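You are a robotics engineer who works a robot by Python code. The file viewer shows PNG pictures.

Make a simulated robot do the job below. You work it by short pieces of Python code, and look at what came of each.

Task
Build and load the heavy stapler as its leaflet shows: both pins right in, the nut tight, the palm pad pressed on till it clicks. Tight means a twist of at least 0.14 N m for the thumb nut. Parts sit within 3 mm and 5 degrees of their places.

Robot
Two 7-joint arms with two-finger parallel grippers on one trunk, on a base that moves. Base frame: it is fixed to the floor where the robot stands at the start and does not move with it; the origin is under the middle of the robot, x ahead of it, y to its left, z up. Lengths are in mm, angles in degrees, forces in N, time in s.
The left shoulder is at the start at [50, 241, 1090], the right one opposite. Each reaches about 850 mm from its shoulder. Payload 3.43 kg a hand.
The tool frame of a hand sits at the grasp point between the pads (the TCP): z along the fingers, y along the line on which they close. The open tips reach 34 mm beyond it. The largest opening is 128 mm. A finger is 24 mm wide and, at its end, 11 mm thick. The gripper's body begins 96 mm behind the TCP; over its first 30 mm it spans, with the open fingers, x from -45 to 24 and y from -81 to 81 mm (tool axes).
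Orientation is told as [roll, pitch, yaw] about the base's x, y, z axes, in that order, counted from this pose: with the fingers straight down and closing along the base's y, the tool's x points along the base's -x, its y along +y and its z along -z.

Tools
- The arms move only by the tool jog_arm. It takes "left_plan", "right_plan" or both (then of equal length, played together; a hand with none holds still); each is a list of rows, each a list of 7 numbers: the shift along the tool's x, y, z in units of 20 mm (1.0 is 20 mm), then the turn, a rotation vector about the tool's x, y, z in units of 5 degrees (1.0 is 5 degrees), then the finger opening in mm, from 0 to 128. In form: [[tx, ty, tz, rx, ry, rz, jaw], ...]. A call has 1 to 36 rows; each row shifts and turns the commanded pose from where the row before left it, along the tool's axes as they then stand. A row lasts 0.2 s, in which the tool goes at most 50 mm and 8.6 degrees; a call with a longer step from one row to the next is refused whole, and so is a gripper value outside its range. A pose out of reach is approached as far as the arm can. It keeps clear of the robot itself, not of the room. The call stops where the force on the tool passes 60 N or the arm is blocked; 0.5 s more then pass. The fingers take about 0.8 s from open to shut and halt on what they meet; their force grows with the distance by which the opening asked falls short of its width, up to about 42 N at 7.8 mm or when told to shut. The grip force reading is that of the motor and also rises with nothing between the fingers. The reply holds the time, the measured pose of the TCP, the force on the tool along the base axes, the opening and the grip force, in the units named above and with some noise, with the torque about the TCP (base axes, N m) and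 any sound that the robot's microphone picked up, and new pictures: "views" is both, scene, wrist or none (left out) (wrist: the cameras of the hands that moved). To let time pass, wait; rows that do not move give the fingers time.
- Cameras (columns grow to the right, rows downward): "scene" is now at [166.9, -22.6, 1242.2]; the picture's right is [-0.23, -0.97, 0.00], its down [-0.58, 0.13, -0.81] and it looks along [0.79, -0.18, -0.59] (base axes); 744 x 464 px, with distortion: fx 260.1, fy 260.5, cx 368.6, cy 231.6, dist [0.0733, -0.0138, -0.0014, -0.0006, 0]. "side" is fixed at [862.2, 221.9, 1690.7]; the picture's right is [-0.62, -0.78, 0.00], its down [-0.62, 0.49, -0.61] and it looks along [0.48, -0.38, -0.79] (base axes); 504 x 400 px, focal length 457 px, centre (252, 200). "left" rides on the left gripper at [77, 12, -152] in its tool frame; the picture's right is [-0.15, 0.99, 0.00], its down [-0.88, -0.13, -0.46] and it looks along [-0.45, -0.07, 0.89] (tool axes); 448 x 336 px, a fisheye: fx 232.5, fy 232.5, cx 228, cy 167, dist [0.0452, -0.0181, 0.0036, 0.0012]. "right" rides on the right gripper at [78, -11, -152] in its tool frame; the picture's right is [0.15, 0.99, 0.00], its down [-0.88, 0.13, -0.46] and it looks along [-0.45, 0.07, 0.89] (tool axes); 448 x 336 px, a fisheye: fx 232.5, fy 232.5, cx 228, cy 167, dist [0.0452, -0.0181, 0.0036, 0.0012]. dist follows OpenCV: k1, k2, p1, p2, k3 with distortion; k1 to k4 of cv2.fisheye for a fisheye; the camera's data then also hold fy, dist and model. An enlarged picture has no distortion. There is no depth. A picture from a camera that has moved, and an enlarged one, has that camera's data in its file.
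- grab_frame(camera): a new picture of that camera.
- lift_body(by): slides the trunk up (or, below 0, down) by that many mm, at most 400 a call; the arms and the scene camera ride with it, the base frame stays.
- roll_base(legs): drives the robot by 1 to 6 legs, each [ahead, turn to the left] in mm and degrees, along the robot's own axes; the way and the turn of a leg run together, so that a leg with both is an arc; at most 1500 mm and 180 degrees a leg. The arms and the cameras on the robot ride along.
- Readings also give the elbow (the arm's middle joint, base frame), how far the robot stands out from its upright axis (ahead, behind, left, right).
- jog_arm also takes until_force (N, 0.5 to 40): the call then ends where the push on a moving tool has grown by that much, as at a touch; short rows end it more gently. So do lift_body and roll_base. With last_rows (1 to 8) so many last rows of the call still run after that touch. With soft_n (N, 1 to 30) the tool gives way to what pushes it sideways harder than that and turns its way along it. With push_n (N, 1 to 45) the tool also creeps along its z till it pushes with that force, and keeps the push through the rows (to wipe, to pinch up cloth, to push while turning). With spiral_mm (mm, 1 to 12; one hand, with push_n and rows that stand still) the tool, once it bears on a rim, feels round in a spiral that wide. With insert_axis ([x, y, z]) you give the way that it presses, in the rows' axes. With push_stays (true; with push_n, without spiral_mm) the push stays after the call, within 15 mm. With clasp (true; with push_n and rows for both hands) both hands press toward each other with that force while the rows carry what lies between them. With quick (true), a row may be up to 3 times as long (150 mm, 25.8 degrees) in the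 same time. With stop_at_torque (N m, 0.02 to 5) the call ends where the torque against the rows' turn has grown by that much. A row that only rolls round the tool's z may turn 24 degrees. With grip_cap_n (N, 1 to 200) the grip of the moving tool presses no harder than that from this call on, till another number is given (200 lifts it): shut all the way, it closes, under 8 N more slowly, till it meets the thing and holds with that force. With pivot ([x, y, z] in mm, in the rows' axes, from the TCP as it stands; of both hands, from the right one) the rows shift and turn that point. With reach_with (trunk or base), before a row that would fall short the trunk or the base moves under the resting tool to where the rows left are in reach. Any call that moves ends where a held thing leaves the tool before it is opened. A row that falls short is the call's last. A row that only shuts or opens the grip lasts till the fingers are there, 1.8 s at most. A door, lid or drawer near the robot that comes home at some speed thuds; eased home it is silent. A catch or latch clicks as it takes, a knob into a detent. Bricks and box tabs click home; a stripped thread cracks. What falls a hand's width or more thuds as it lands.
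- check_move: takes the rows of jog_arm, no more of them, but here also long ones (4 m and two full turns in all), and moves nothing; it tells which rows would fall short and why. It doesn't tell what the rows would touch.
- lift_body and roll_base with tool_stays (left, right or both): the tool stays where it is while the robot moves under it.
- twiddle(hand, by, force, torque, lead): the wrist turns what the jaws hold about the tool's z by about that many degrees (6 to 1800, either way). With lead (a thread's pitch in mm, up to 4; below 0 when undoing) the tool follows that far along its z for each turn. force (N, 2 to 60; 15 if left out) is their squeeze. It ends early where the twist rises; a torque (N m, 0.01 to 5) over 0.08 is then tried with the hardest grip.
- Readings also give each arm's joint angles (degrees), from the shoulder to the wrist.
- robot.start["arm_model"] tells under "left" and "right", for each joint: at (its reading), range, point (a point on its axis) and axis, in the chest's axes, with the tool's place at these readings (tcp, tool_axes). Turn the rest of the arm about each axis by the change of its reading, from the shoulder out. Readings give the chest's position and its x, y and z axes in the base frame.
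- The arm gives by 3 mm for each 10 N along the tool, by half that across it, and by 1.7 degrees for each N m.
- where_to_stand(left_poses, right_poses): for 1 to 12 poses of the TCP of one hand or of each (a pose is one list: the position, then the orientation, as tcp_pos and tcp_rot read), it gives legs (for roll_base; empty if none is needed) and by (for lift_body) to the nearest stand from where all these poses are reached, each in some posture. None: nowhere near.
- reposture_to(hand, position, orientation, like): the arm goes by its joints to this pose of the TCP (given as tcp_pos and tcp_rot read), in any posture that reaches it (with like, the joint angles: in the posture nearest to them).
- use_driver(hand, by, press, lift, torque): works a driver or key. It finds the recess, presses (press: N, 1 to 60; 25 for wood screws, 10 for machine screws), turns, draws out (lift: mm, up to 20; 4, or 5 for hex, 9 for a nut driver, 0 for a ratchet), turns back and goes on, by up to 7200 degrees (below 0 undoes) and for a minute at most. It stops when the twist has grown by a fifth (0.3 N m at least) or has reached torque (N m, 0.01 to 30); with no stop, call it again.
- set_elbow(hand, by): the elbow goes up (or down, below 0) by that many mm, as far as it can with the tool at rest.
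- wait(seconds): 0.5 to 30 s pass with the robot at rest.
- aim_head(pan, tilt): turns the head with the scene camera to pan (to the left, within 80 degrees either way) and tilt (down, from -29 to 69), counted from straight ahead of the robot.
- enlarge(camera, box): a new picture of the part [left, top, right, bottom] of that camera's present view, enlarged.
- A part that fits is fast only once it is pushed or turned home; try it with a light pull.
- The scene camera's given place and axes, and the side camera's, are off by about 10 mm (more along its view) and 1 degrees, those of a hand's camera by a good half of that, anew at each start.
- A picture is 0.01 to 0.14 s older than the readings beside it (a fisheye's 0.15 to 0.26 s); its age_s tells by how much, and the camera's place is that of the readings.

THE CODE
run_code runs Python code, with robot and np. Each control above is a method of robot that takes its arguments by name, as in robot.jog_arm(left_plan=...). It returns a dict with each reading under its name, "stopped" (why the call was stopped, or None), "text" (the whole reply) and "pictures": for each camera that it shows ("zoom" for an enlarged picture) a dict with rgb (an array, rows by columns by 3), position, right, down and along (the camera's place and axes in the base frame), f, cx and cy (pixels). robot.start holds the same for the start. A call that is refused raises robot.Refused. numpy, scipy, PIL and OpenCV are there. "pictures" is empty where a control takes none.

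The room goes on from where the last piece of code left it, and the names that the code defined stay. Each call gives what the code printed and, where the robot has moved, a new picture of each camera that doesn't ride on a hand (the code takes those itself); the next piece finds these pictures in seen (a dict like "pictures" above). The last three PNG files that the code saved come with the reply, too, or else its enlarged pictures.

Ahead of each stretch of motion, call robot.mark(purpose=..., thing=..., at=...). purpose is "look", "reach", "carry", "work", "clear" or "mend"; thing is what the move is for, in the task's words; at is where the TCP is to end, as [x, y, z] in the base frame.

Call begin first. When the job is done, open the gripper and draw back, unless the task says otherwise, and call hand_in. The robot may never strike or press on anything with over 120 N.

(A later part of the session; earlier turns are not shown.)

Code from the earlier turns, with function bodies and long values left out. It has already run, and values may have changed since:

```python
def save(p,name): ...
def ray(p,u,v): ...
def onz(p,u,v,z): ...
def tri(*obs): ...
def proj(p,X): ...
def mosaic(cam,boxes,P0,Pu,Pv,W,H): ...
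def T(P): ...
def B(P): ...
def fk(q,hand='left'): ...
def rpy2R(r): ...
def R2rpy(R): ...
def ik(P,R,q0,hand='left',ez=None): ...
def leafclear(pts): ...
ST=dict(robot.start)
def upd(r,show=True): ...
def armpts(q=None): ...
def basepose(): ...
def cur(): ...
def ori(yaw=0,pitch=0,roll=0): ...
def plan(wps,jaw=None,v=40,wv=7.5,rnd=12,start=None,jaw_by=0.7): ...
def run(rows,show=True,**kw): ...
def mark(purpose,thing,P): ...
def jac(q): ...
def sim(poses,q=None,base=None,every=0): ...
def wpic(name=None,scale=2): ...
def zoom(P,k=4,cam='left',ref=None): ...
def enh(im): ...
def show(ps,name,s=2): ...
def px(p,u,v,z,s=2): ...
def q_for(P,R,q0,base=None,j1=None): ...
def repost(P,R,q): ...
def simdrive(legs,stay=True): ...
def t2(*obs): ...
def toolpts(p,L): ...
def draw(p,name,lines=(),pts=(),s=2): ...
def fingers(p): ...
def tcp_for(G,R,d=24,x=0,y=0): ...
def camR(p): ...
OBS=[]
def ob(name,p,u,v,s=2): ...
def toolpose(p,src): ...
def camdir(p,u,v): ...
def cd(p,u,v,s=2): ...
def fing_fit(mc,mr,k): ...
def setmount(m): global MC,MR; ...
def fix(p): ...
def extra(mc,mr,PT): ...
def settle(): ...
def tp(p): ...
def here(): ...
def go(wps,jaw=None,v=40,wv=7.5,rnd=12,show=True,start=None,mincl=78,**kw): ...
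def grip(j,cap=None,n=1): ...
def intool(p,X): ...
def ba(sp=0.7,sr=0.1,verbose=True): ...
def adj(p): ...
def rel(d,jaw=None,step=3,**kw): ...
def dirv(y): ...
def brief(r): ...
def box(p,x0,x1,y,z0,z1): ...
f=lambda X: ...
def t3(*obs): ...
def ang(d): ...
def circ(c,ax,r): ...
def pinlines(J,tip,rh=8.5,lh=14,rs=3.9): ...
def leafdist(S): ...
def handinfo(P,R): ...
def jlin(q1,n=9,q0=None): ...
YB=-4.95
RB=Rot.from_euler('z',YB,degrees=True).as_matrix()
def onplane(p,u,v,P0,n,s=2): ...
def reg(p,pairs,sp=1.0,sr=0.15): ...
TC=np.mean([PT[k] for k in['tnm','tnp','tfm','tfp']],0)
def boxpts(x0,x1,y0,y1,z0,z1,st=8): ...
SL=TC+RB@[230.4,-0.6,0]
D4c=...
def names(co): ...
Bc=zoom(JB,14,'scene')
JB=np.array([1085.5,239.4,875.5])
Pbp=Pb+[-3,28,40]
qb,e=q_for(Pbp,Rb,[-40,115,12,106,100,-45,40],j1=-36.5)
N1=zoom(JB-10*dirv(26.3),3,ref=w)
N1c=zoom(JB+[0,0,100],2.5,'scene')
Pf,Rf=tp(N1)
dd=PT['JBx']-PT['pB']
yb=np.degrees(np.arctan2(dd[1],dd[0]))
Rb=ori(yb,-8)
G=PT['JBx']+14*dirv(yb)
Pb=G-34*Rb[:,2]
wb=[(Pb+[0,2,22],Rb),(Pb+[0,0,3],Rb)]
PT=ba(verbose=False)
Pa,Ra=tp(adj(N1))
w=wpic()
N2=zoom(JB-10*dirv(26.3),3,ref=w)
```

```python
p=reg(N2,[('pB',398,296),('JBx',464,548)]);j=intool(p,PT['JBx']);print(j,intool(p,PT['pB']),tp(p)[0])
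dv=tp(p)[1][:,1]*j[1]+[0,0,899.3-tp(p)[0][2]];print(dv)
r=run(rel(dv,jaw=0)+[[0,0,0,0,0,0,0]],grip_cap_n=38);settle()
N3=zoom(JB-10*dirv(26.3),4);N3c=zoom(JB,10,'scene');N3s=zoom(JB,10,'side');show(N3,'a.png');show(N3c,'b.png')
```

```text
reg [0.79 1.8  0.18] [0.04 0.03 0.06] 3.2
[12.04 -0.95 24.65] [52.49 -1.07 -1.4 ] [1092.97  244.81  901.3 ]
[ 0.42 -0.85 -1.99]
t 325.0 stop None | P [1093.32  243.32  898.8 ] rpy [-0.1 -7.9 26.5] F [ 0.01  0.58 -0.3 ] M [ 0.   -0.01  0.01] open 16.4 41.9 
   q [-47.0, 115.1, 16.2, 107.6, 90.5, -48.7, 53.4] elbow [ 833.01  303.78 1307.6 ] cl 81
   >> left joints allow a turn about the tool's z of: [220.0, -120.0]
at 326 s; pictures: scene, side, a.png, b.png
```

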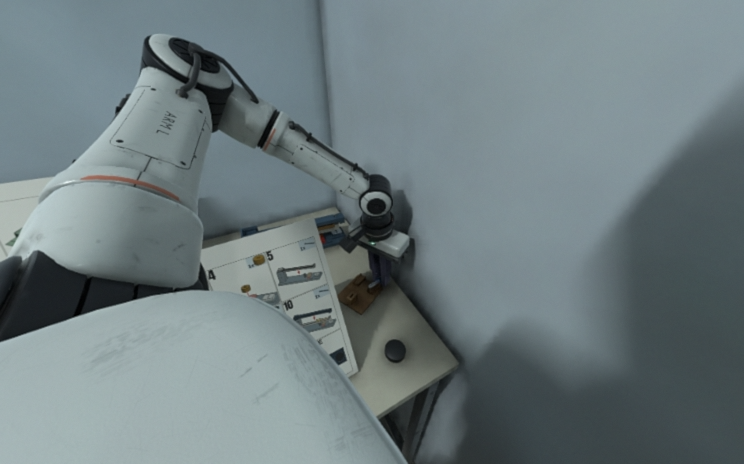

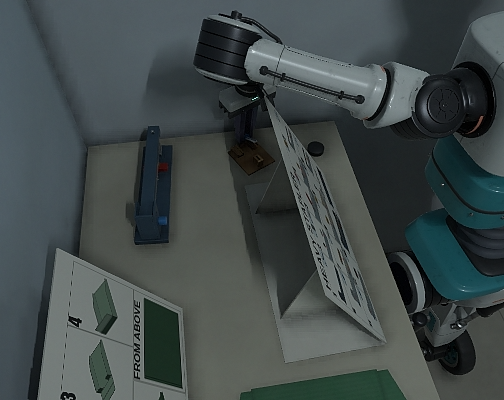

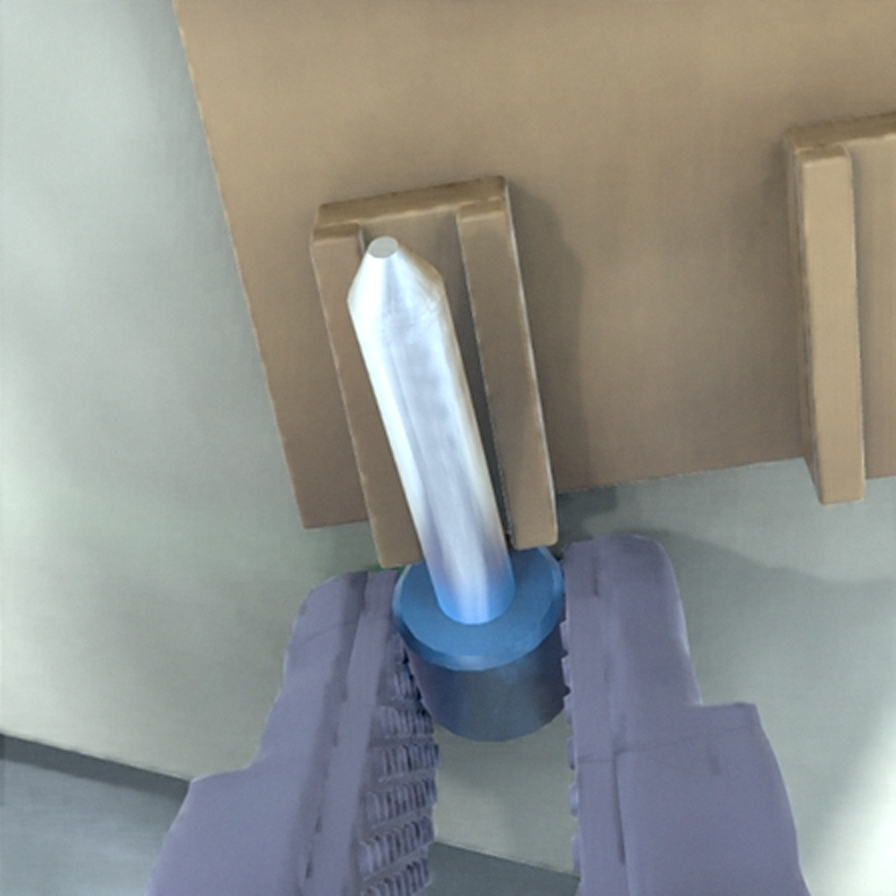

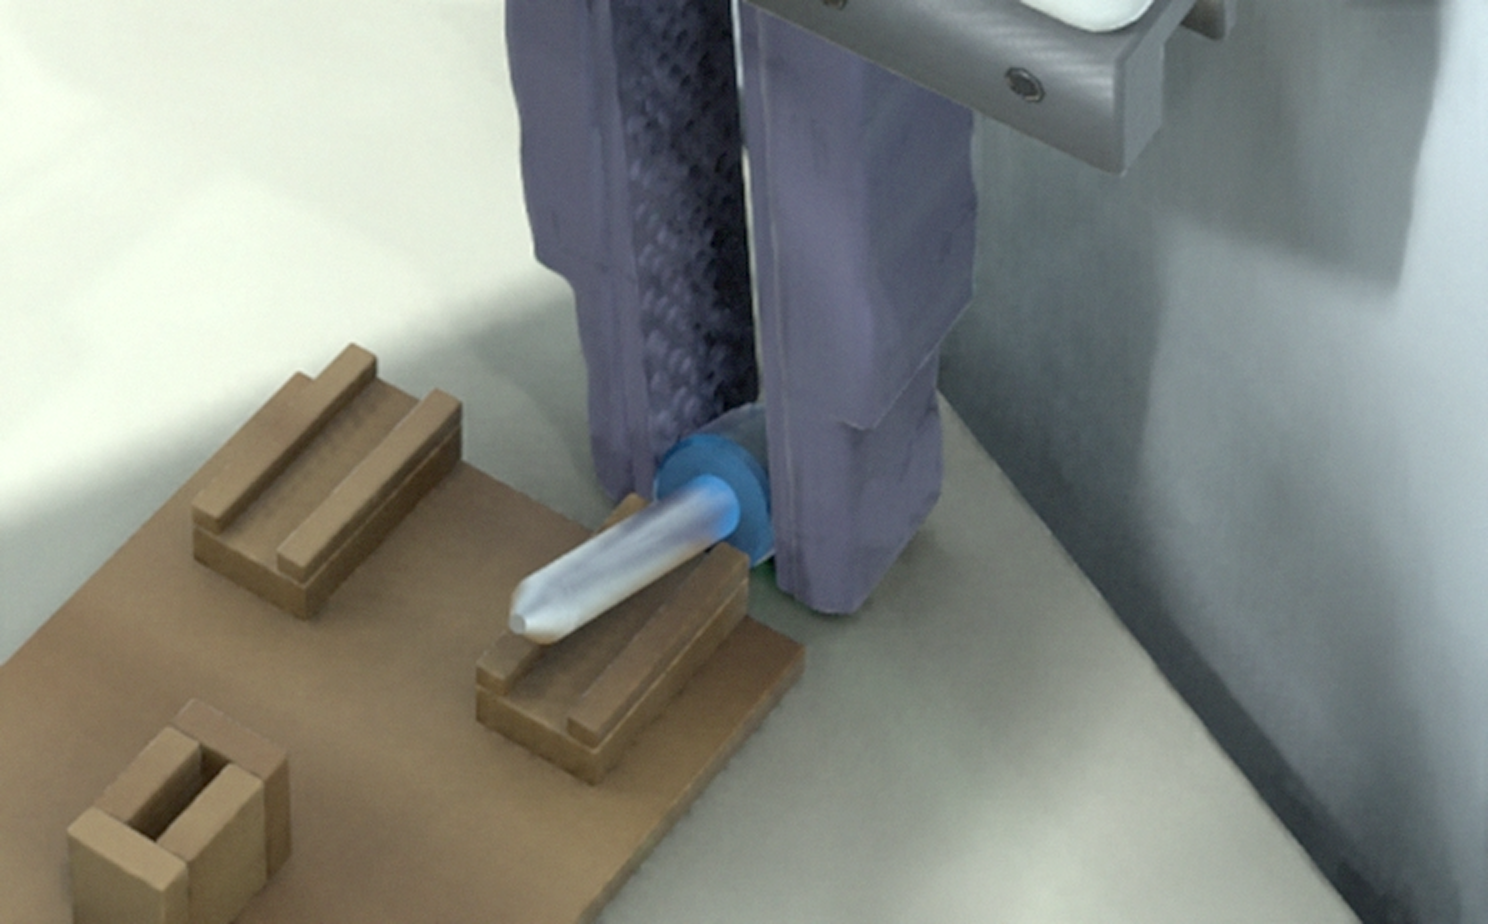

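```python
p=reg(N3,[('pB',384,247),('JBx',477,596)]);JT2=intool(p,PT['JBx']);tipT2=intool(p,PT['pB'])
Pn,Rn=tp(p)
JT2=intool(p,onplane(p,477,596,PT['JBx'],np.array([0,0,1.])));tipT2=intool(p,onplane(p,384,247,PT['pB'],np.array([0,0,1.])))
a_=tipT2-JT2;tilt2=np.degrees(np.arctan2(-a_[2],a_[0]));print(JT2,tipT2,tilt2)
HU=PT['hu'];ay=RB[:,1]
for tl_ in(tilt2,30,28):
  Ri=ori(YB-90,-tl_)
  for dep in(-10,18,24):
    P=HU+ay*dep-Ri@tipT2;q,e=q_for(P,Ri,[45,100,-60,60,100,-80,-120],j1=45);A_=armpts(q);print(round(tl_),dep,P.round(1),handinfo(P,Ri),q.round(),round(e,1),A_[5].round(),round(leafclear(A_)))
print(np.linalg.norm(A_[5]-P))
```

```text
reg [-0.34  0.38 -1.11] [0.01 0.06 0.01] 1.8
[11.29  0.27 21.39] [52.15  0.16 -4.74] 32.590638802153116
33 -10 [829.9 407.1 964.6] umax 904 wmax 595 zmin 930 leaf 207 [  45.  106.  -78.   67.  133.  -93. -148.] 0.0 [ 842.  532. 1162.] 130
33 18 [832.3 435.  964.6] umax 906 wmax 623 zmin 930 leaf 234 [  45.  100.  -76.   56.  130.  -99. -151.] 0.0 [ 844.  560. 1162.] 117
33 24 [832.8 441.  964.6] umax 907 wmax 629 zmin 930 leaf 240 [  45.   99.  -75.   53.  129. -100. -152.] 0.0 [ 845.  566. 1162.] 114
30 -10 [829.8 406.1 962.5] umax 903 wmax 589 zmin 927 leaf 202 [  45.  108.  -78.   71.  132.  -90. -146.] 0.0 [ 841.  522. 1166.] 135
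30 18 [832.2 434.  962.5] umax 906 wmax 617 zmin 927 leaf 229 [  45.  103.  -76.   60.  130.  -95. -150.] 0.0 [ 843.  550. 1166.] 123
30 24 [832.7 440.  962.5] umax 906 wmax 623 zmin 927 leaf 235 [  45.  101.  -76.   58.  129.  -96. -151.] 0.0 [ 844.  556. 1166.] 120
28 -10 [829.7 405.4 960.8] umax 903 wmax 585 zmin 925 leaf 198 [  45.  109.  -78.   74.  131.  -87. -145.] 0.0 [ 840.  514. 1168.] 139
28 18 [832.2 433.2 960.8] umax 905 wmax 613 zmin 925 leaf 225 [  45.  104.  -77.   64.  129.  -92. -149.] 0.0 [ 843.  542. 1168.] 127
28 24 [832.7 439.2 960.8] umax 906 wmax 619 zmin 925 leaf 230 [  45.  103.  -76.   61.  129.  -93. -150.] 0.0 [ 843.  548. 1168.] 125
234.2513523917707
at 326 s; pictures: none, as the robot has not moved
```

```python
P,R=here();wc=[(P+[0,1,22],R),(P+[-10,45,50],ori(20,-8))]
rows,poses=plan(wc,start=(P,R),v=30,rnd=8);q1=sim(poses,every=1);print([handinfo(*x) for x in poses])
Pq=np.array([850,368,985.]);Rq=ori(-86,-26);qq,e=q_for(Pq,Rq,[45,110,-78,80,130,-85,-140],j1=45);print(qq);jlin(qq,13,q0=q1)
```

```text
0 [1094.  244.  909.] [-45. 115.  16. 109.  91. -50.  53.] err 0.0 el [ 827.  305. 1311.] cl 86 min 86
1 [1092.  252.  925.] [-40. 113.  15. 109.  92. -54.  49.] err 0.0 el [ 813.  308. 1311.] cl 94 min 86
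2 [1088.  270.  937.] [-35. 109.  13. 107.  93. -57.  42.] err 0.0 el [ 794.  313. 1304.] cl 101 min 86
3 [1085.  282.  945.] [-32. 107.  12. 106.  93. -60.  37.] err 0.0 el [ 782.  316. 1297.] cl 107 min 86
4 [1084.  288.  949.] [-30. 105.  11. 105.  93. -61.  35.] err 0.0 el [ 777.  318. 1294.] cl 111 min 86
['umax 1133 wmax 308 zmin 874 leaf 26', 'umax 1130 wmax 316 zmin 890 leaf 24', 'umax 1125 wmax 335 zmin 902 leaf 26', 'umax 1122 wmax 347 zmin 910 leaf 26', 'umax 1120 wmax 354 zmin 914 leaf 28']
[  45.    116.6   -75.69   88.06  133.2   -80.56 -130.27]
[1084.  286.  948.] [-0. -8. 20.] [ 777.  316. 1293.] 109 umax 1121 wmax 351 zmin 913 leaf 27
[1067.  301.  951.] [ 2. -5. 10.] [ 771.  314. 1301.] 117 umax 1108 wmax 366 zmin 915 leaf 45
[1048.  316.  955.] [ 2. -2.  1.] [ 764.  313. 1309.] 126 umax 1091 wmax 378 zmin 920 leaf 77
[1029.  329.  960.] [ 1.  1. -8.] [ 755.  311. 1316.] 137 umax 1079 wmax 396 zmin 925 leaf 75
[1008.  342.  965.] [ -1.   2. -17.] [ 745.  309. 1322.] 148 umax 1065 wmax 412 zmin 930 leaf 74
[988. 353. 970.] [ -4.   3. -26.] [ 734.  307. 1327.] 159 umax 1048 wmax 434 zmin 934 leaf 80
[966. 361. 975.] [ -6.   2. -35.] [ 722.  305. 1331.] 161 umax 1035 wmax 461 zmin 938 leaf 82
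[945. 368. 980.] [ -9.  -1. -43.] [ 709.  302. 1333.] 162 umax 1020 wmax 486 zmin 941 leaf 96
[924. 372. 983.] [-11.  -5. -51.] [ 695.  299. 1333.] 163 umax 1003 wmax 507 zmin 943 leaf 113
[904. 374. 985.] [-11. -10. -59.] [ 681.  297. 1332.] 163 umax 983 wmax 523 zmin 945 leaf 128
[885. 373. 986.] [-10. -15. -67.] [ 666.  294. 1329.] 162 umax 962 wmax 535 zmin 946 leaf 137
[867. 371. 986.] [ -6. -21. -76.] [ 652.  291. 1324.] 160 umax 939 wmax 542 zmin 947 leaf 144
[851. 366. 984.] [ -0. -26. -86.] [ 637.  287. 1318.] 157 umax 915 wmax 544 zmin 948 leaf 151
at 326 s; pictures: none, as the robot has not moved
```

```python
Ri=ori(YB-90,-tilt2);Pi=HU-ay*7-Ri@tipT2
mark('carry','pin',Pi+ay*29)
go(wc,v=30,rnd=8);repost(Pq,Rq,qq);go([(Pi-ay*8,Ri),(Pi,Ri)],v=20,rnd=4);settle()
w=wpic();Q1=zoom(HU-ay*12,3,ref=w);Q1s=zoom(HU-ay*20,8,'side');P,R=tp(w);print(f(P+R@tipT2),f(P+R@JT2),R2rpy(R))
draw(fix(Q1),'a.png',pts=[P+R@tipT2,P+R@JT2,HU]+[PT[k] for k in('tnm','tnp','tfm','tfp')]);show(Q1s,'b.png')
```

```text
t 327.1 stop None | P [1084.18  288.93  946.9 ] rpy [-0.1 -7.8 20.4] F [ 0.27 -0.08 -0.7 ] M [ 0.04 -0.01 -0.01] open 16.4 41.9 
   q [-30.0, 105.4, 10.9, 104.8, 93.7, -61.0, 34.4] elbow [ 778.87  314.17 1290.8 ] cl 110
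   >> left joints allow a turn about the tool's z of: [200.0, -140.0]
t 331.7 stop None | P [850.21 367.39 985.9 ] rpy [ -0.1 -25.9 -86. ] F [0.25 0.37 0.7 ] M [-0.    0.01 -0.03] open 16.4 41.8 
   q [46.5, 116.3, -76.2, 87.7, 132.2, -81.3, -129.8] elbow [ 635.32  288.67 1317.9 ] cl 157
t 333.2 stop None | P [829.85 408.26 964.1 ] rpy [  0.2 -32.7 -95. ] F [ 0.2   0.46 -0.5 ] M [0.01 0.05 0.  ] open 16.4 41.5 
   q [46.2, 104.9, -78.8, 65.5, 132.3, -94.1, -148.1] elbow [ 675.26  307.82 1272.7 ] cl 130
   >> left joints allow a turn about the tool's z of: [20.0, -330.0]
[ -1.09 -27.99 939.98] [ -0.95 -76.49 940.06] [  0.06 -32.69 -94.94]
at 334 s; pictures: scene, side, a.png, b.png
```

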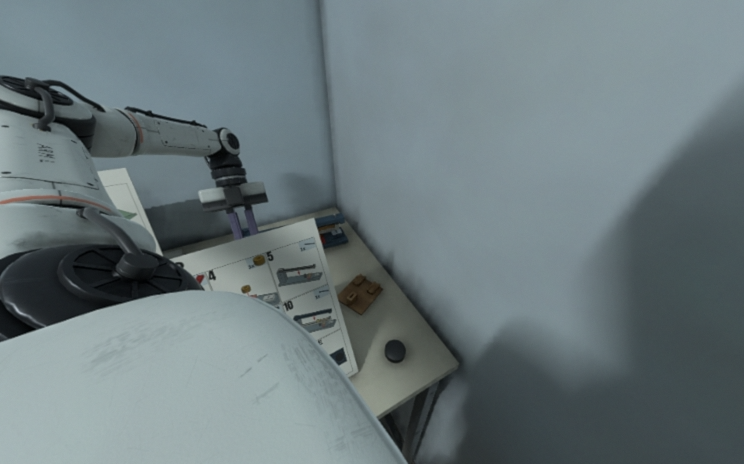

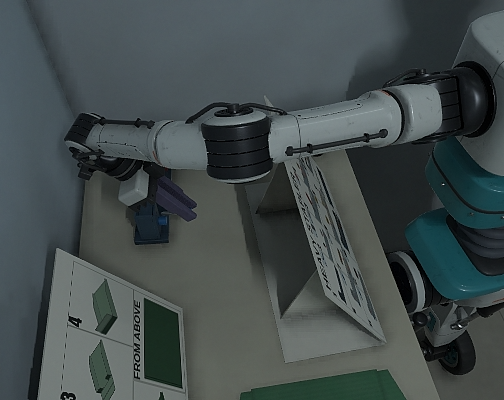

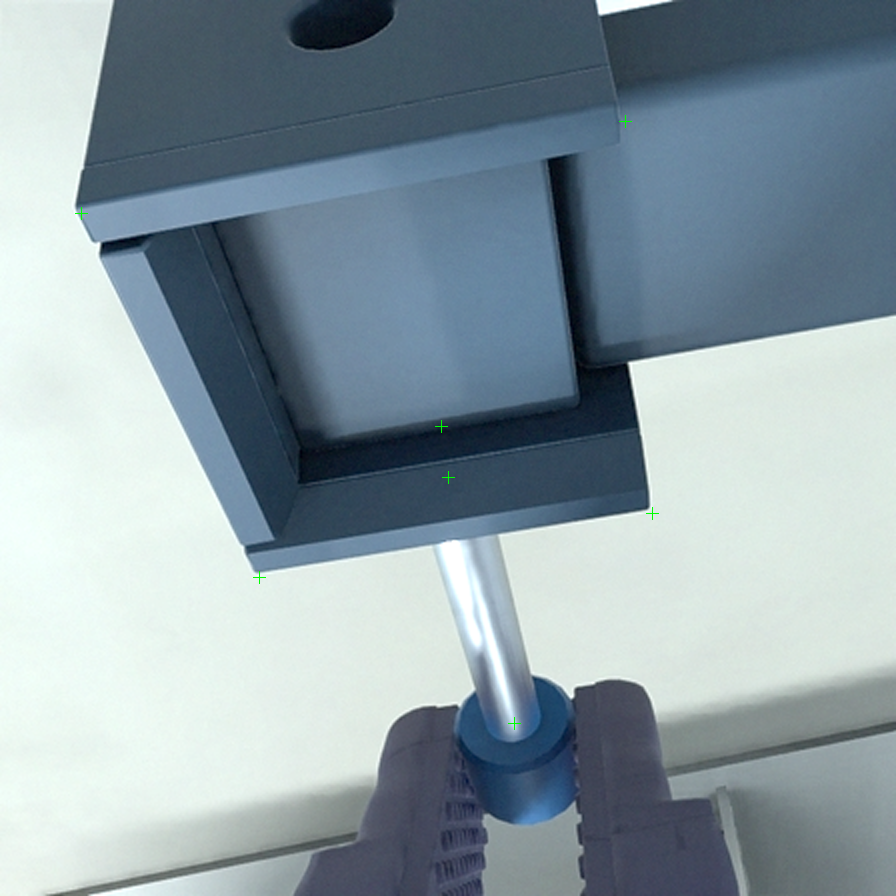

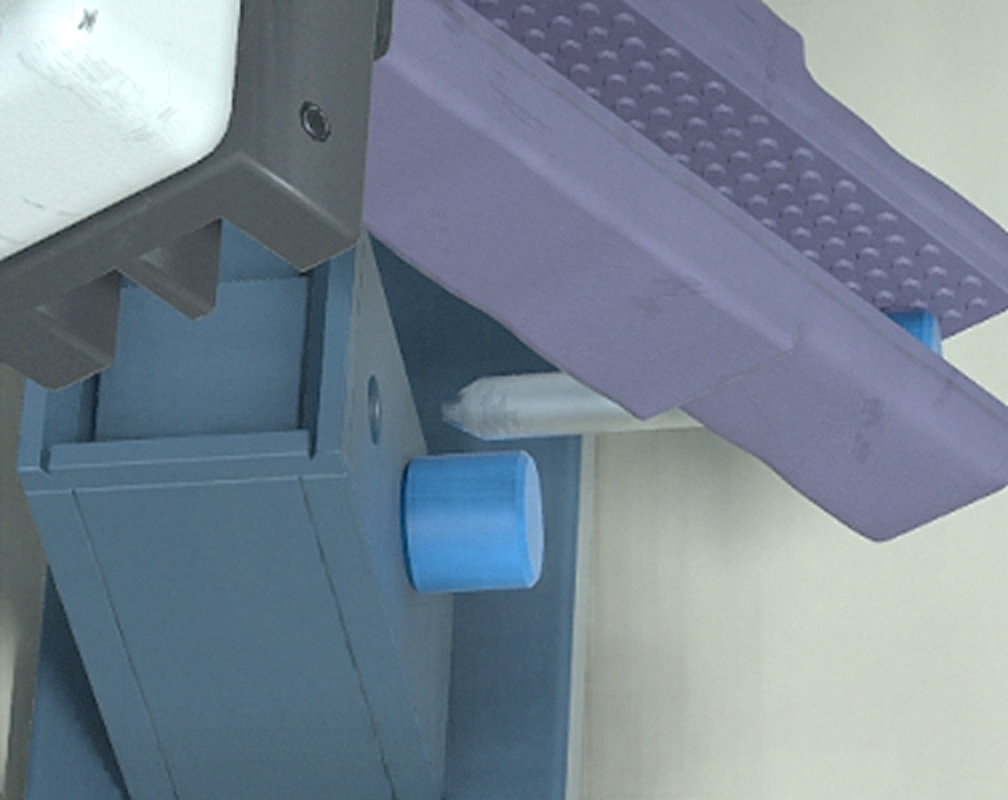

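```python
p=reg(Q1,[('tnm',255,572),('tfm',649,507),('tnp',78,208)]);P,R=tp(p);tf_=f(P+R@tipT2);print(tf_,f(P+R@JT2),'shaft',f(px(p,468,539,940.3)),'far hole',f(onplane(p,342,22,TC+ay*20,ay)))
s=adj(Q1s);ax=RB[:,0]
print('tip',f(onplane(s,444,411,TC+ax*tf_[0],ax)),'shaft',f(onplane(s,486,408,TC+ax*tf_[0],ax)),f(onplane(s,562,404.5,TC+ax*tf_[0],ax)),'hole',f(onplane(s,375,409,HU,ax)),f(HU))
```

```text
reg [ 0.27 -0.14  0.62] [-0.02 -0.03 -0.01] 1.0
[ -0.79 -28.11 940.59] [ -0.66 -76.61 940.68] shaft [ -0.4  -38.48 940.3 ] far hole [  0.16  20.   939.78]
tip [ -0.79 -28.89 939.81] shaft [ -0.79 -34.23 939.95] [ -0.79 -43.83 939.77] hole [ -0.33 -20.23 940.45] [ -0.33 -20.16 940.52]
at 334 s; pictures: none, as the robot has not moved
```

```python
mark('work','pin',Pi+ay*30)
r=run(rel(RB@[0.55,6,0.3],step=3)+rel(ay*24,step=3),until_force=5);settle();print(ST['left_wrist_force'])
Q2=zoom(HU-ay*12,3);Q2s=zoom(HU-ay*20,8,'side');P,R=tp(Q2);print(f(P+R@tipT2),f(P+R@JT2),handinfo(P,R));show(Q2,'a.png');show(Q2s,'b.png')
```

```text
t 336.2 stop None | P [834.75 438.38 964.6 ] rpy [  0.1 -32.9 -94.9] F [-1.06 -1.17 -3.7 ] M [-0.04  0.06 -0.01] open 16.4 42.0 
   q [46.2, 98.9, -75.9, 52.8, 129.3, -100.1, -152.1] elbow [ 699.86  319.79 1253.2 ] cl 116
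   >> left joints allow a turn about the tool's z of: [20.0, -330.0]
[-1.5, 0.9, -3.0]
[ -0.06   1.12 941.2 ] [  0.2  -47.39 941.43] umax 907 wmax 627 zmin 930 leaf 238
at 337 s; pictures: scene, side, a.png, b.png
```

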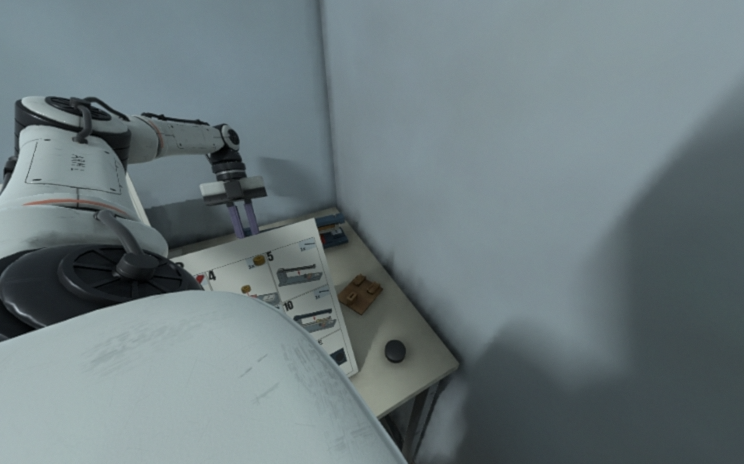

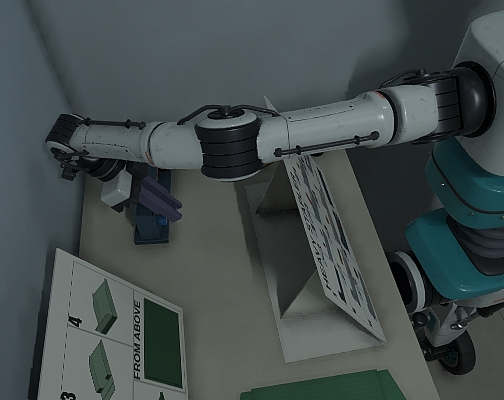

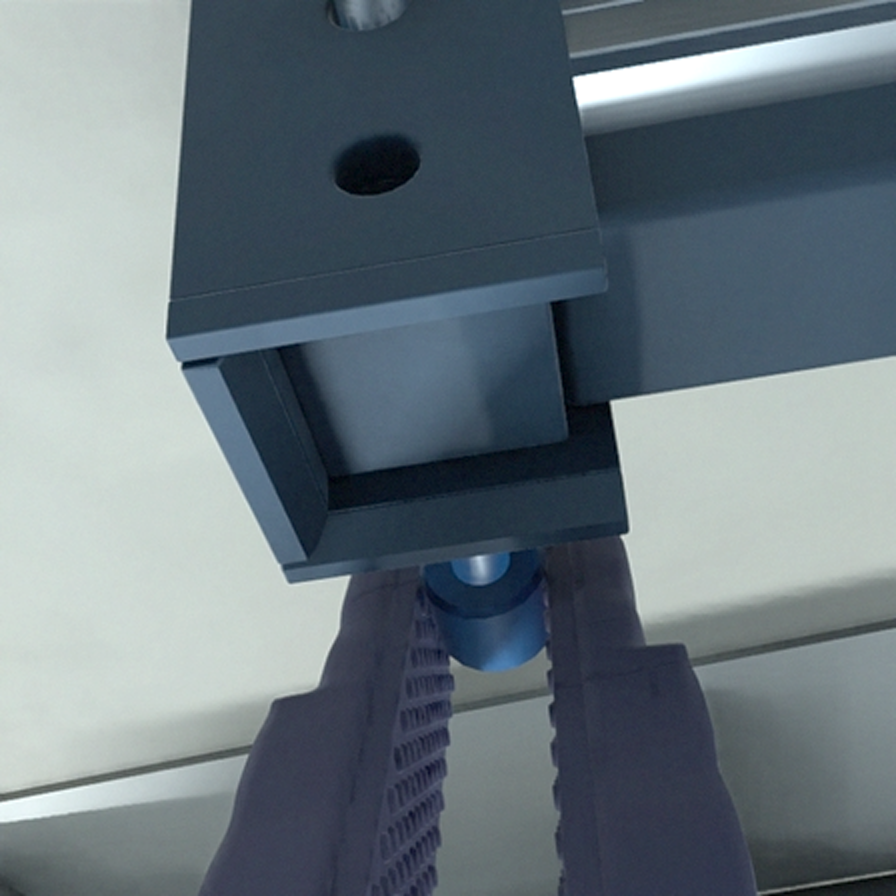

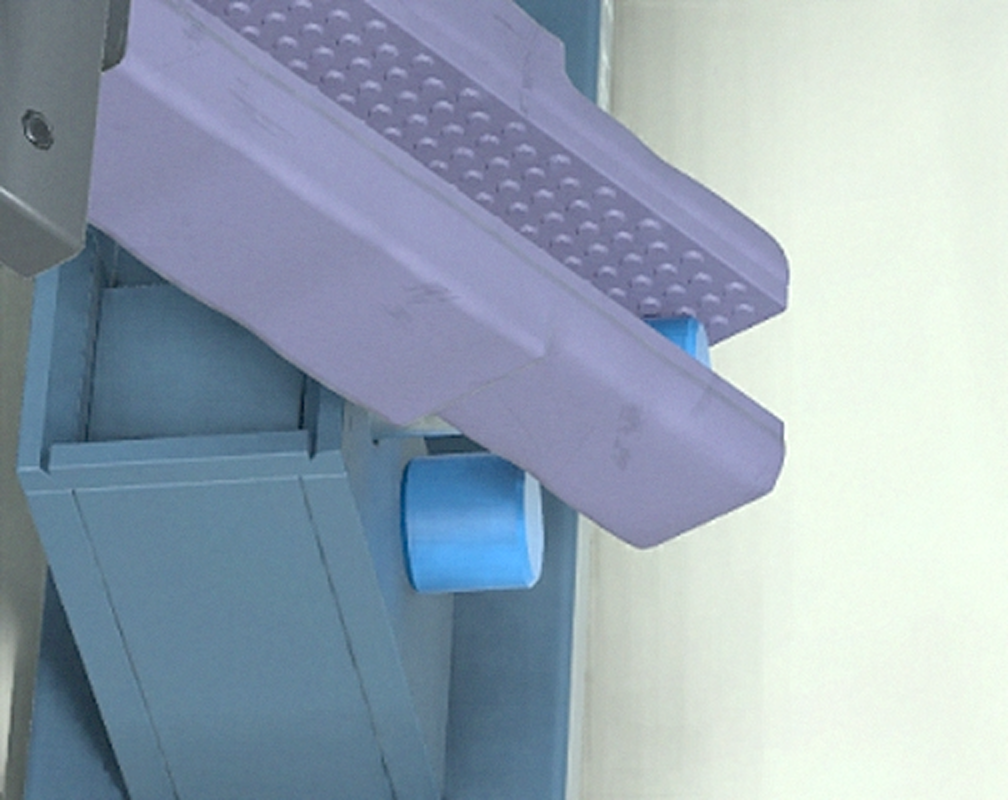

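```python
grip(26);settle();Jn=TC*[1,1,0]+RB@[-0.2,-47.3,940.0];Ru=ori(YB-90,5);jt=np.array([15,0.3,26]);Pu=Jn-Ru@jt
P,R=here();wp=[]
for t in(0.33,0.66,1):
    Rt_=ori(YB-90,-tilt2+(5+tilt2)*t);wp.append((Jn-Rt_@(JT2*(1-t)+jt*t),Rt_))
mark('work','pin',Pu+ay*27)
go(wp,start=(P,R),rnd=3);settle()
Q3=zoom(HU-ay*20,3);Q3s=zoom(HU-ay*20,8,'side');P,R=tp(Q3);print(f(P+R@jt))
draw(fix(Q3),'a.png',lines=fingers(fix(Q3)),pts=[Jn]+[PT[k] for k in('tnm','tnp','tfm','tfp')]);show(Q3s,'b.png')
```

```text
t 337.5 stop None | P [833.58 438.41 966.2 ] rpy [  0.1 -32.8 -94.9] F [-0.41  0.11  0.7 ] M [ 0.05 -0.03  0.02] open 26.2 0.0 
   q [46.2, 98.9, -75.7, 52.8, 129.2, -100.2, -152.0] elbow [ 697.62  317.25 1249.9 ] cl 116
   >> left_mean force: [-0.14, 0.1, -1.85]
   >> right_mean force: [-0.39, -0.13, 0.09]
   >> left joints allow a turn about the tool's z of: [20.0, -330.0]
t 339.8 stop None | P [832.57 418.88 964.2 ] rpy [  0.2   5.3 -95.2] F [ 0.35 -1.64 -0.3 ] M [ 0.03 -0.03  0.  ] open 26.2 0.1 
   q [43.5, 126.2, -77.3, 107.5, 104.1, -55.1, -120.1] elbow [ 608.56  262.04 1352.  ] cl 180
   >> left joints allow a turn about the tool's z of: [50.0, -330.0]
[  0.15 -48.52 939.4 ]
at 340 s; pictures: scene, side, a.png, b.png
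```

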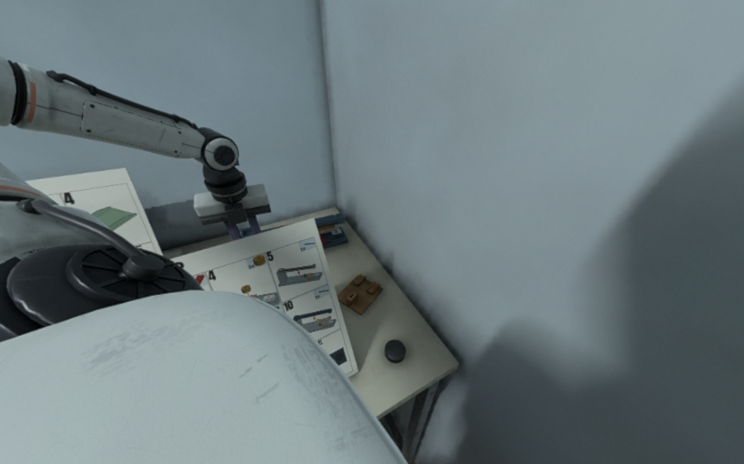

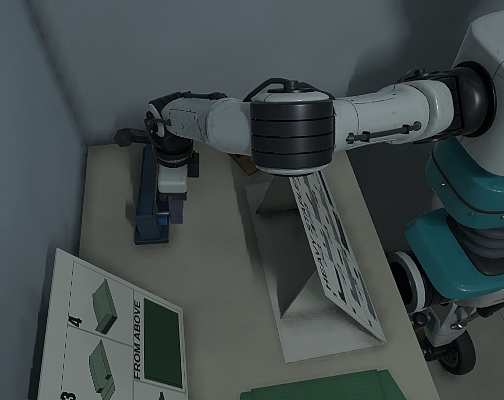

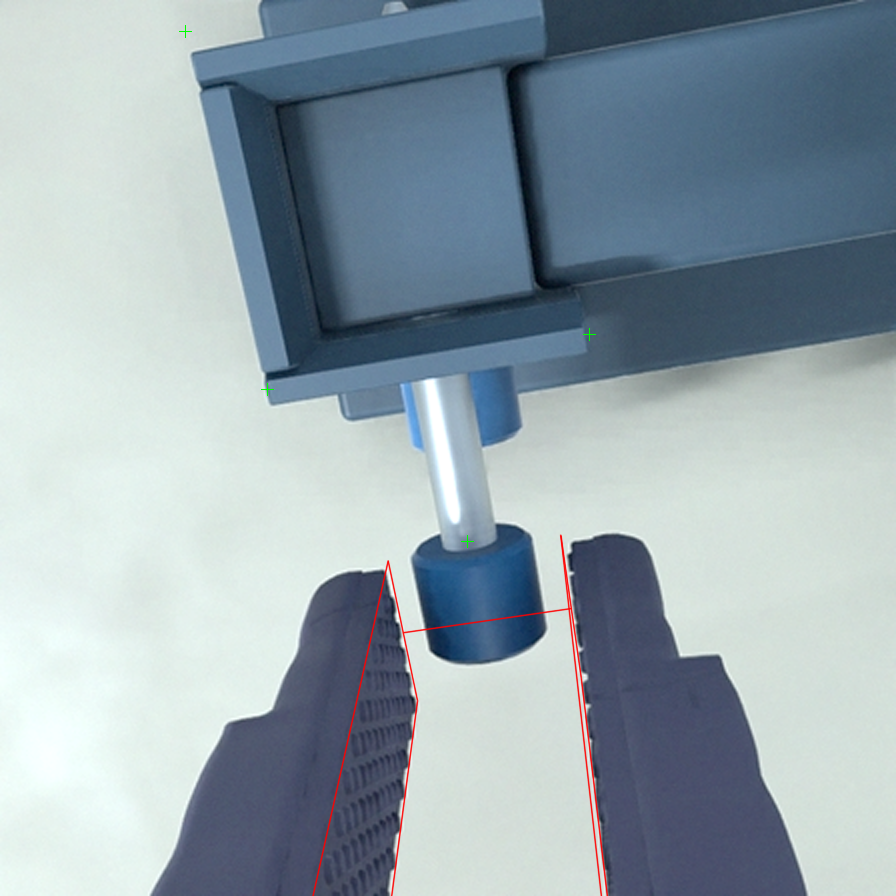

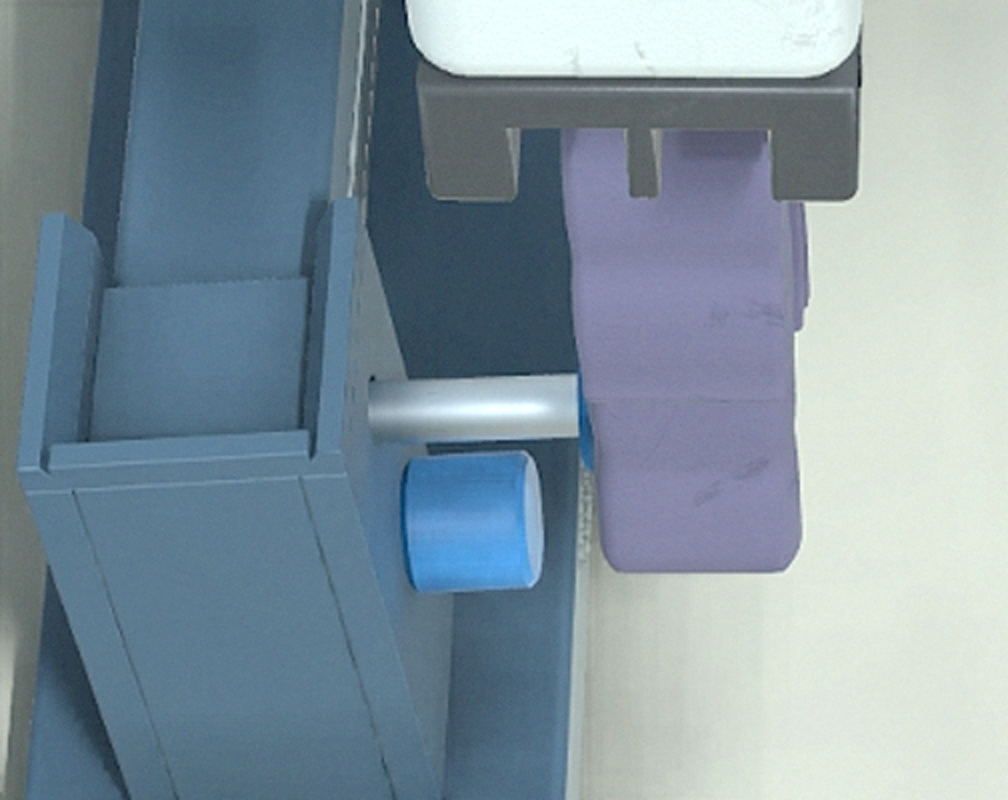

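```python
p=reg(Q3,[('tnm',270,404),('tfm',586,350),('tnp',191,53)]);s=adj(Q3s)
j=px(p,470,539,939);print(f(j),intool(p,j),f(onplane(s,578,406,HU,ax)),f(onplane(s,380,412,HU,ax)))
grip(0,25);settle();print(ST['left_wrist_force'])
r=run(rel(RB@[0,9,0.5],step=3)+rel(RB@[0,15,0.3],step=3)+rel(ay*6,step=1.5),until_force=6);settle();print(ST['left_wrist_force'])
Q4=zoom(HU+ay*12,2.5);Q4s=zoom(HU,8,'side');show(Q4,'a.png');show(Q4s,'b.png')
```

```text
reg [0.52 1.93 1.27] [ 0.04 -0.02  0.01] 3.6
[  0.44 -45.7  939.  ] [15.67  0.23 27.76] [ -0.33 -45.68 938.63] [ -0.33 -20.75 939.75]
t 341.4 stop None | P [832.47 419.06 964.  ] rpy [  0.1   5.2 -95.2] F [ 0.32 -0.16 -0.2 ] M [0.03 0.01 0.  ] open 16.8 23.6 
   q [43.6, 126.1, -77.4, 107.4, 104.2, -55.2, -120.3] elbow [ 610.23  260.92 1352.9 ] cl 180
   >> left_mean force: [-0.11, -0.1, -0.07]
   >> right_mean force: [0.16, -0.15, -0.06]
   >> left joints allow a turn about the tool's z of: [50.0, -330.0]
[-0.6, 0.0, -0.2]
t 344.6 stop stopped in row 11 (left hand): the force on the tool changed by as much as was asked; the commanded pose now lies on the row's line, as far along as the tool got | P [832.97 438.07 965.8 ] rpy [  0.1   5.1 -95.2] F [0.26 1.98 2.9 ] M [ 0.08 -0.01  0.  ] open 16.8 23.8 
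   q [44.0, 124.1, -77.1, 102.4, 105.7, -56.8, -123.7] elbow [ 617.61  267.16 1347.3 ] cl 177
   >> left joints allow a turn about the tool's z of: [50.0, -330.0]
   >> stopped in row 11 (left hand): the force on the tool changed by as much as was asked; the commanded pose now lies on the row's line, as far along as the tool got
[0.2, 0.3, 3.1]
at 345 s; pictures: scene, side, a.png, b.png
```

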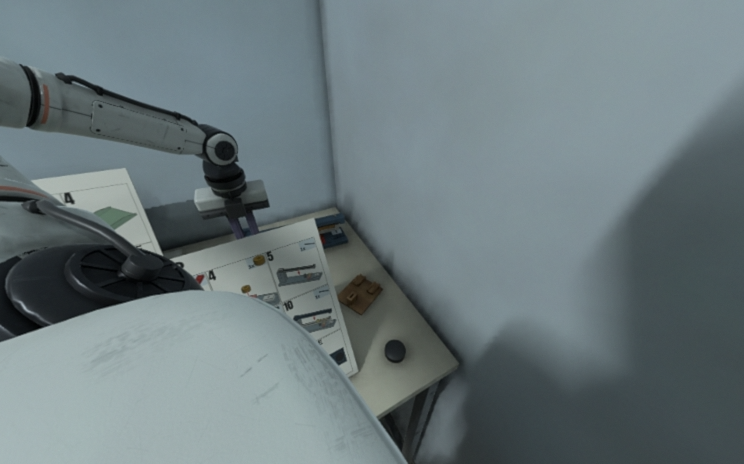

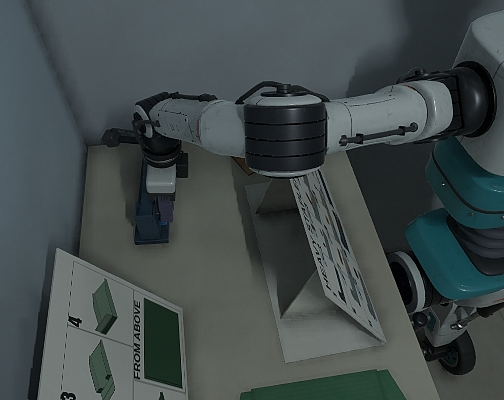

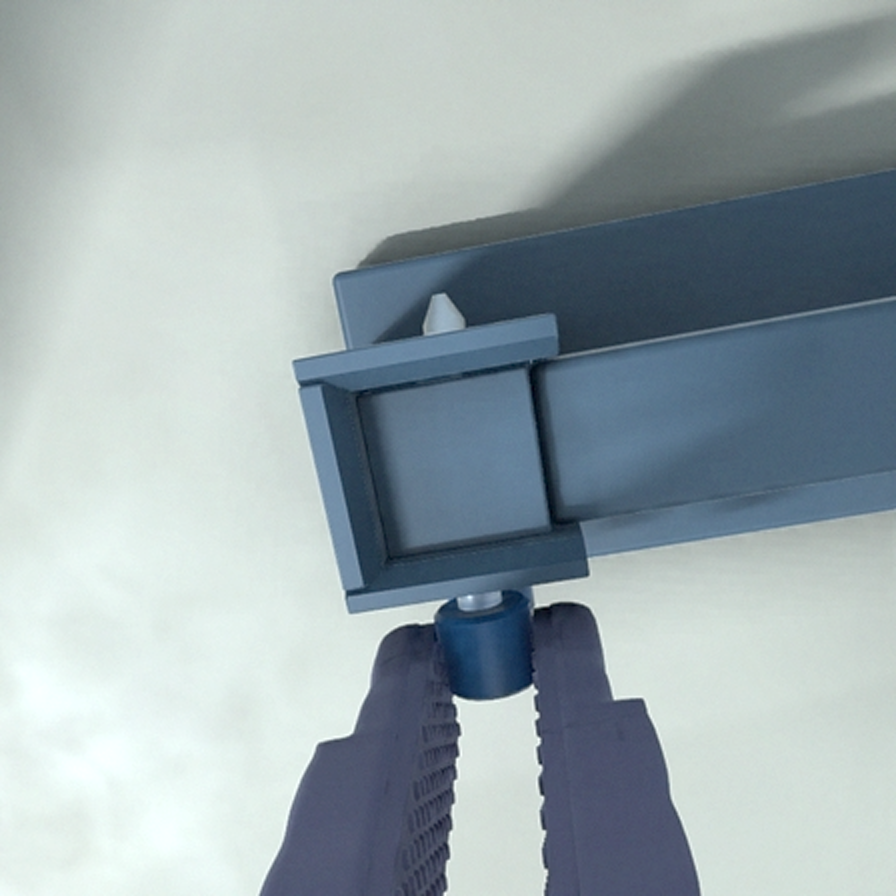

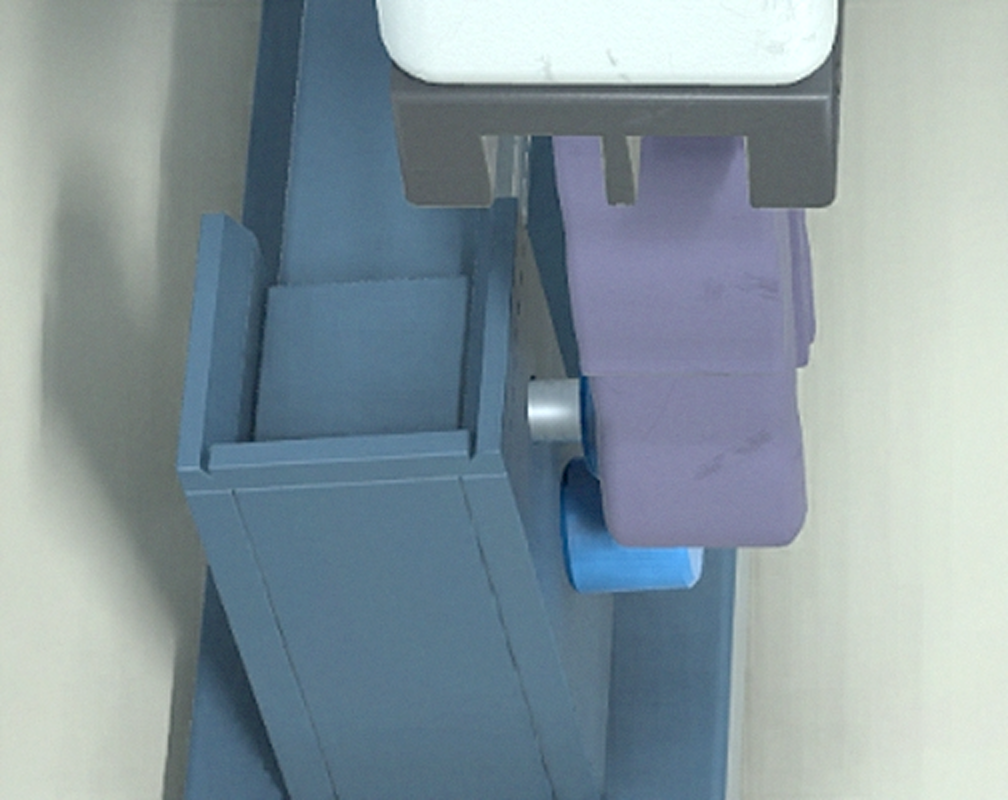

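```python
r=run(rel(RB@[0,1.5,0.9],step=1)+rel(RB@[0,7.4,0.2],step=1.5),until_force=6);settle();print(ST['left_wrist_force'])
Q5=zoom(HU+ay*12,2.5);Q5s=zoom(HU,8,'side');show(Q5,'a.png');show(Q5s,'b.png')
```

```text
t 346.6 stop None | P [833.98 443.81 967.3 ] rpy [  0.    4.7 -95.2] F [-0.23 -3.46 -0.2 ] M [-0.15  0.02  0.  ] open 16.8 23.5 
   q [44.2, 123.2, -76.9, 100.3, 106.4, -57.7, -125.1] elbow [ 621.45  267.49 1342.  ] cl 175
   >> left joints allow a turn about the tool's z of: [50.0, -330.0]
[-2.1, -2.8, 1.2]
at 347 s; pictures: scene, side, a.png, b.png
```

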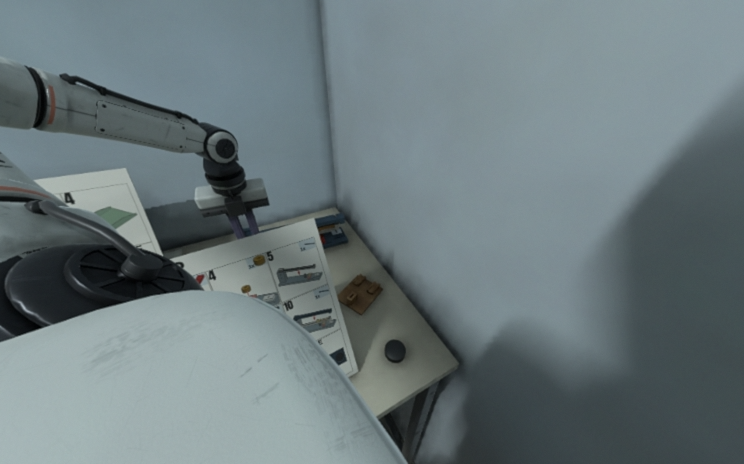

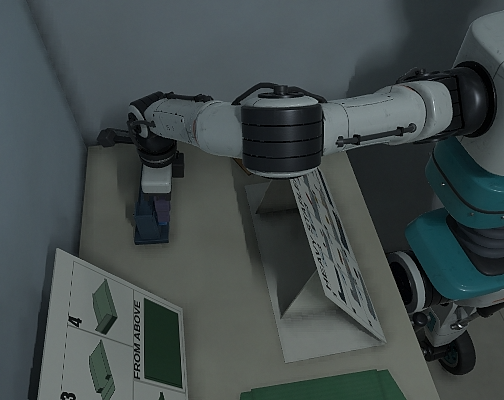

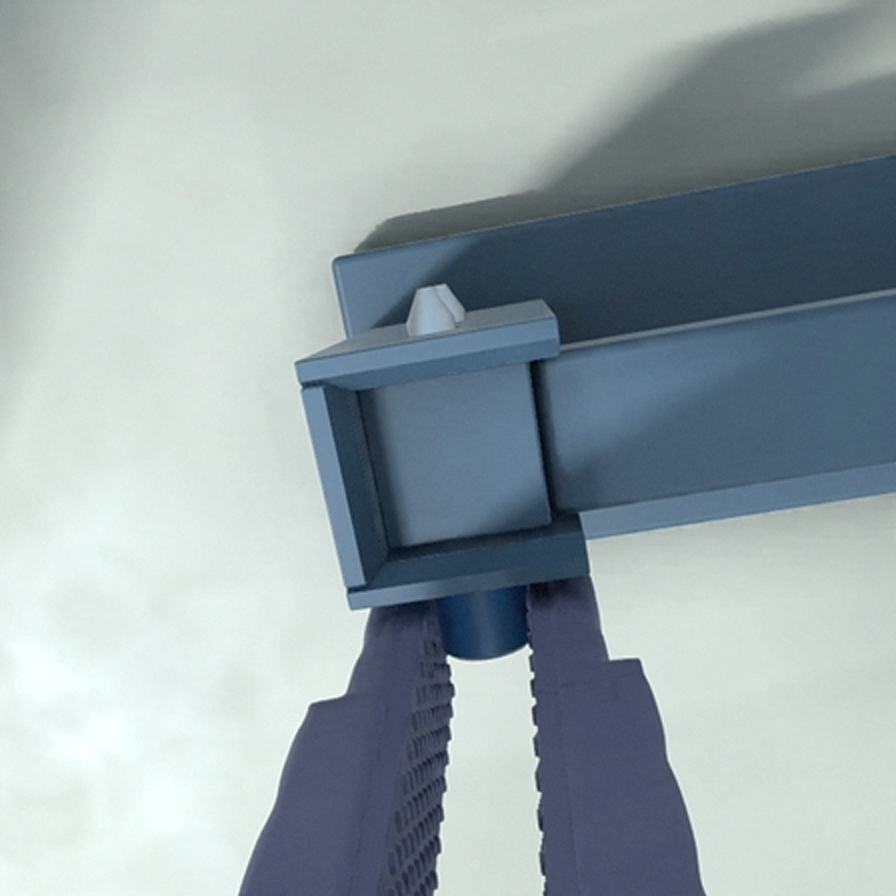

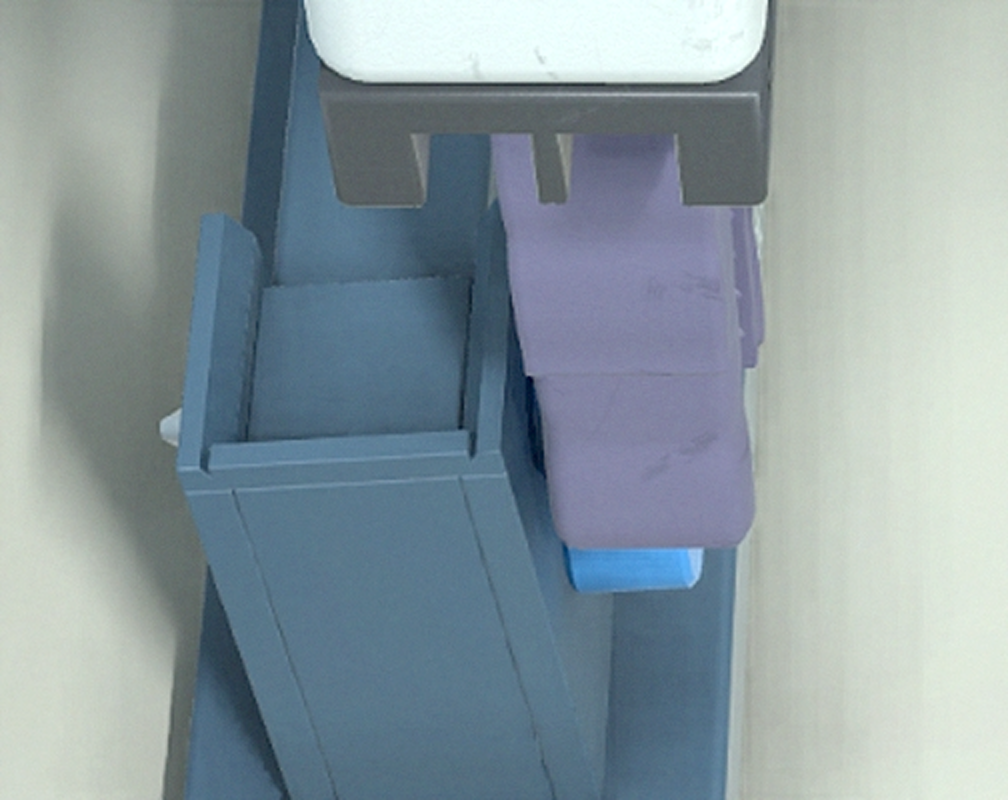

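```python
P,R=here();mark('clear','pin',P+[15,-15,45])
grip(30);go([(P+[0,-4,20],R),(P+[18,-16,46],R)],rnd=6);settle()
Q6s=zoom(HU,8,'side');PDs3=zoom([1027,78,870],10,'side');PDc3=zoom([1027,78,870],10,'scene');STs=zoom(SL+[0,0,25],10,'side');STc=zoom(SL+[0,0,25],12,'scene')
show([Q6s,STs],'a.png',s=1.5);show(PDs3,'b.png');show(PDc3,'c.png')
```

```text
t 348.0 stop None | P [834.38 445.53 966.2 ] rpy [  0.3   5.2 -95.3] F [ 0.8   1.03 -0.3 ] M [0.   0.01 0.01] open 29.8 0.0 
   q [44.2, 123.3, -76.9, 100.4, 106.1, -57.3, -124.9] elbow [ 621.45  267.49 1342.  ] cl 175
   >> left_mean force: [-1.25, -1.11, 0.25]
   >> right_mean force: [0.19, -0.12, -0.27]
   >> left joints allow a turn about the tool's z of: [50.0, -330.0]
t 349.1 stop None | P [ 851.57  427.34 1013.  ] rpy [  0.    4.8 -95.2] F [-0.03 -1.17  0.4 ] M [ 0.02  0.01 -0.01] open 29.8 0.0 
   q [43.5, 126.2, -68.4, 103.9, 107.6, -64.7, -121.7] elbow [ 612.98  259.72 1356.  ] cl 183
   >> left joints allow a turn about the tool's z of: [50.0, -330.0]
at 350 s; pictures: scene, side, a.png, b.png, c.png
```

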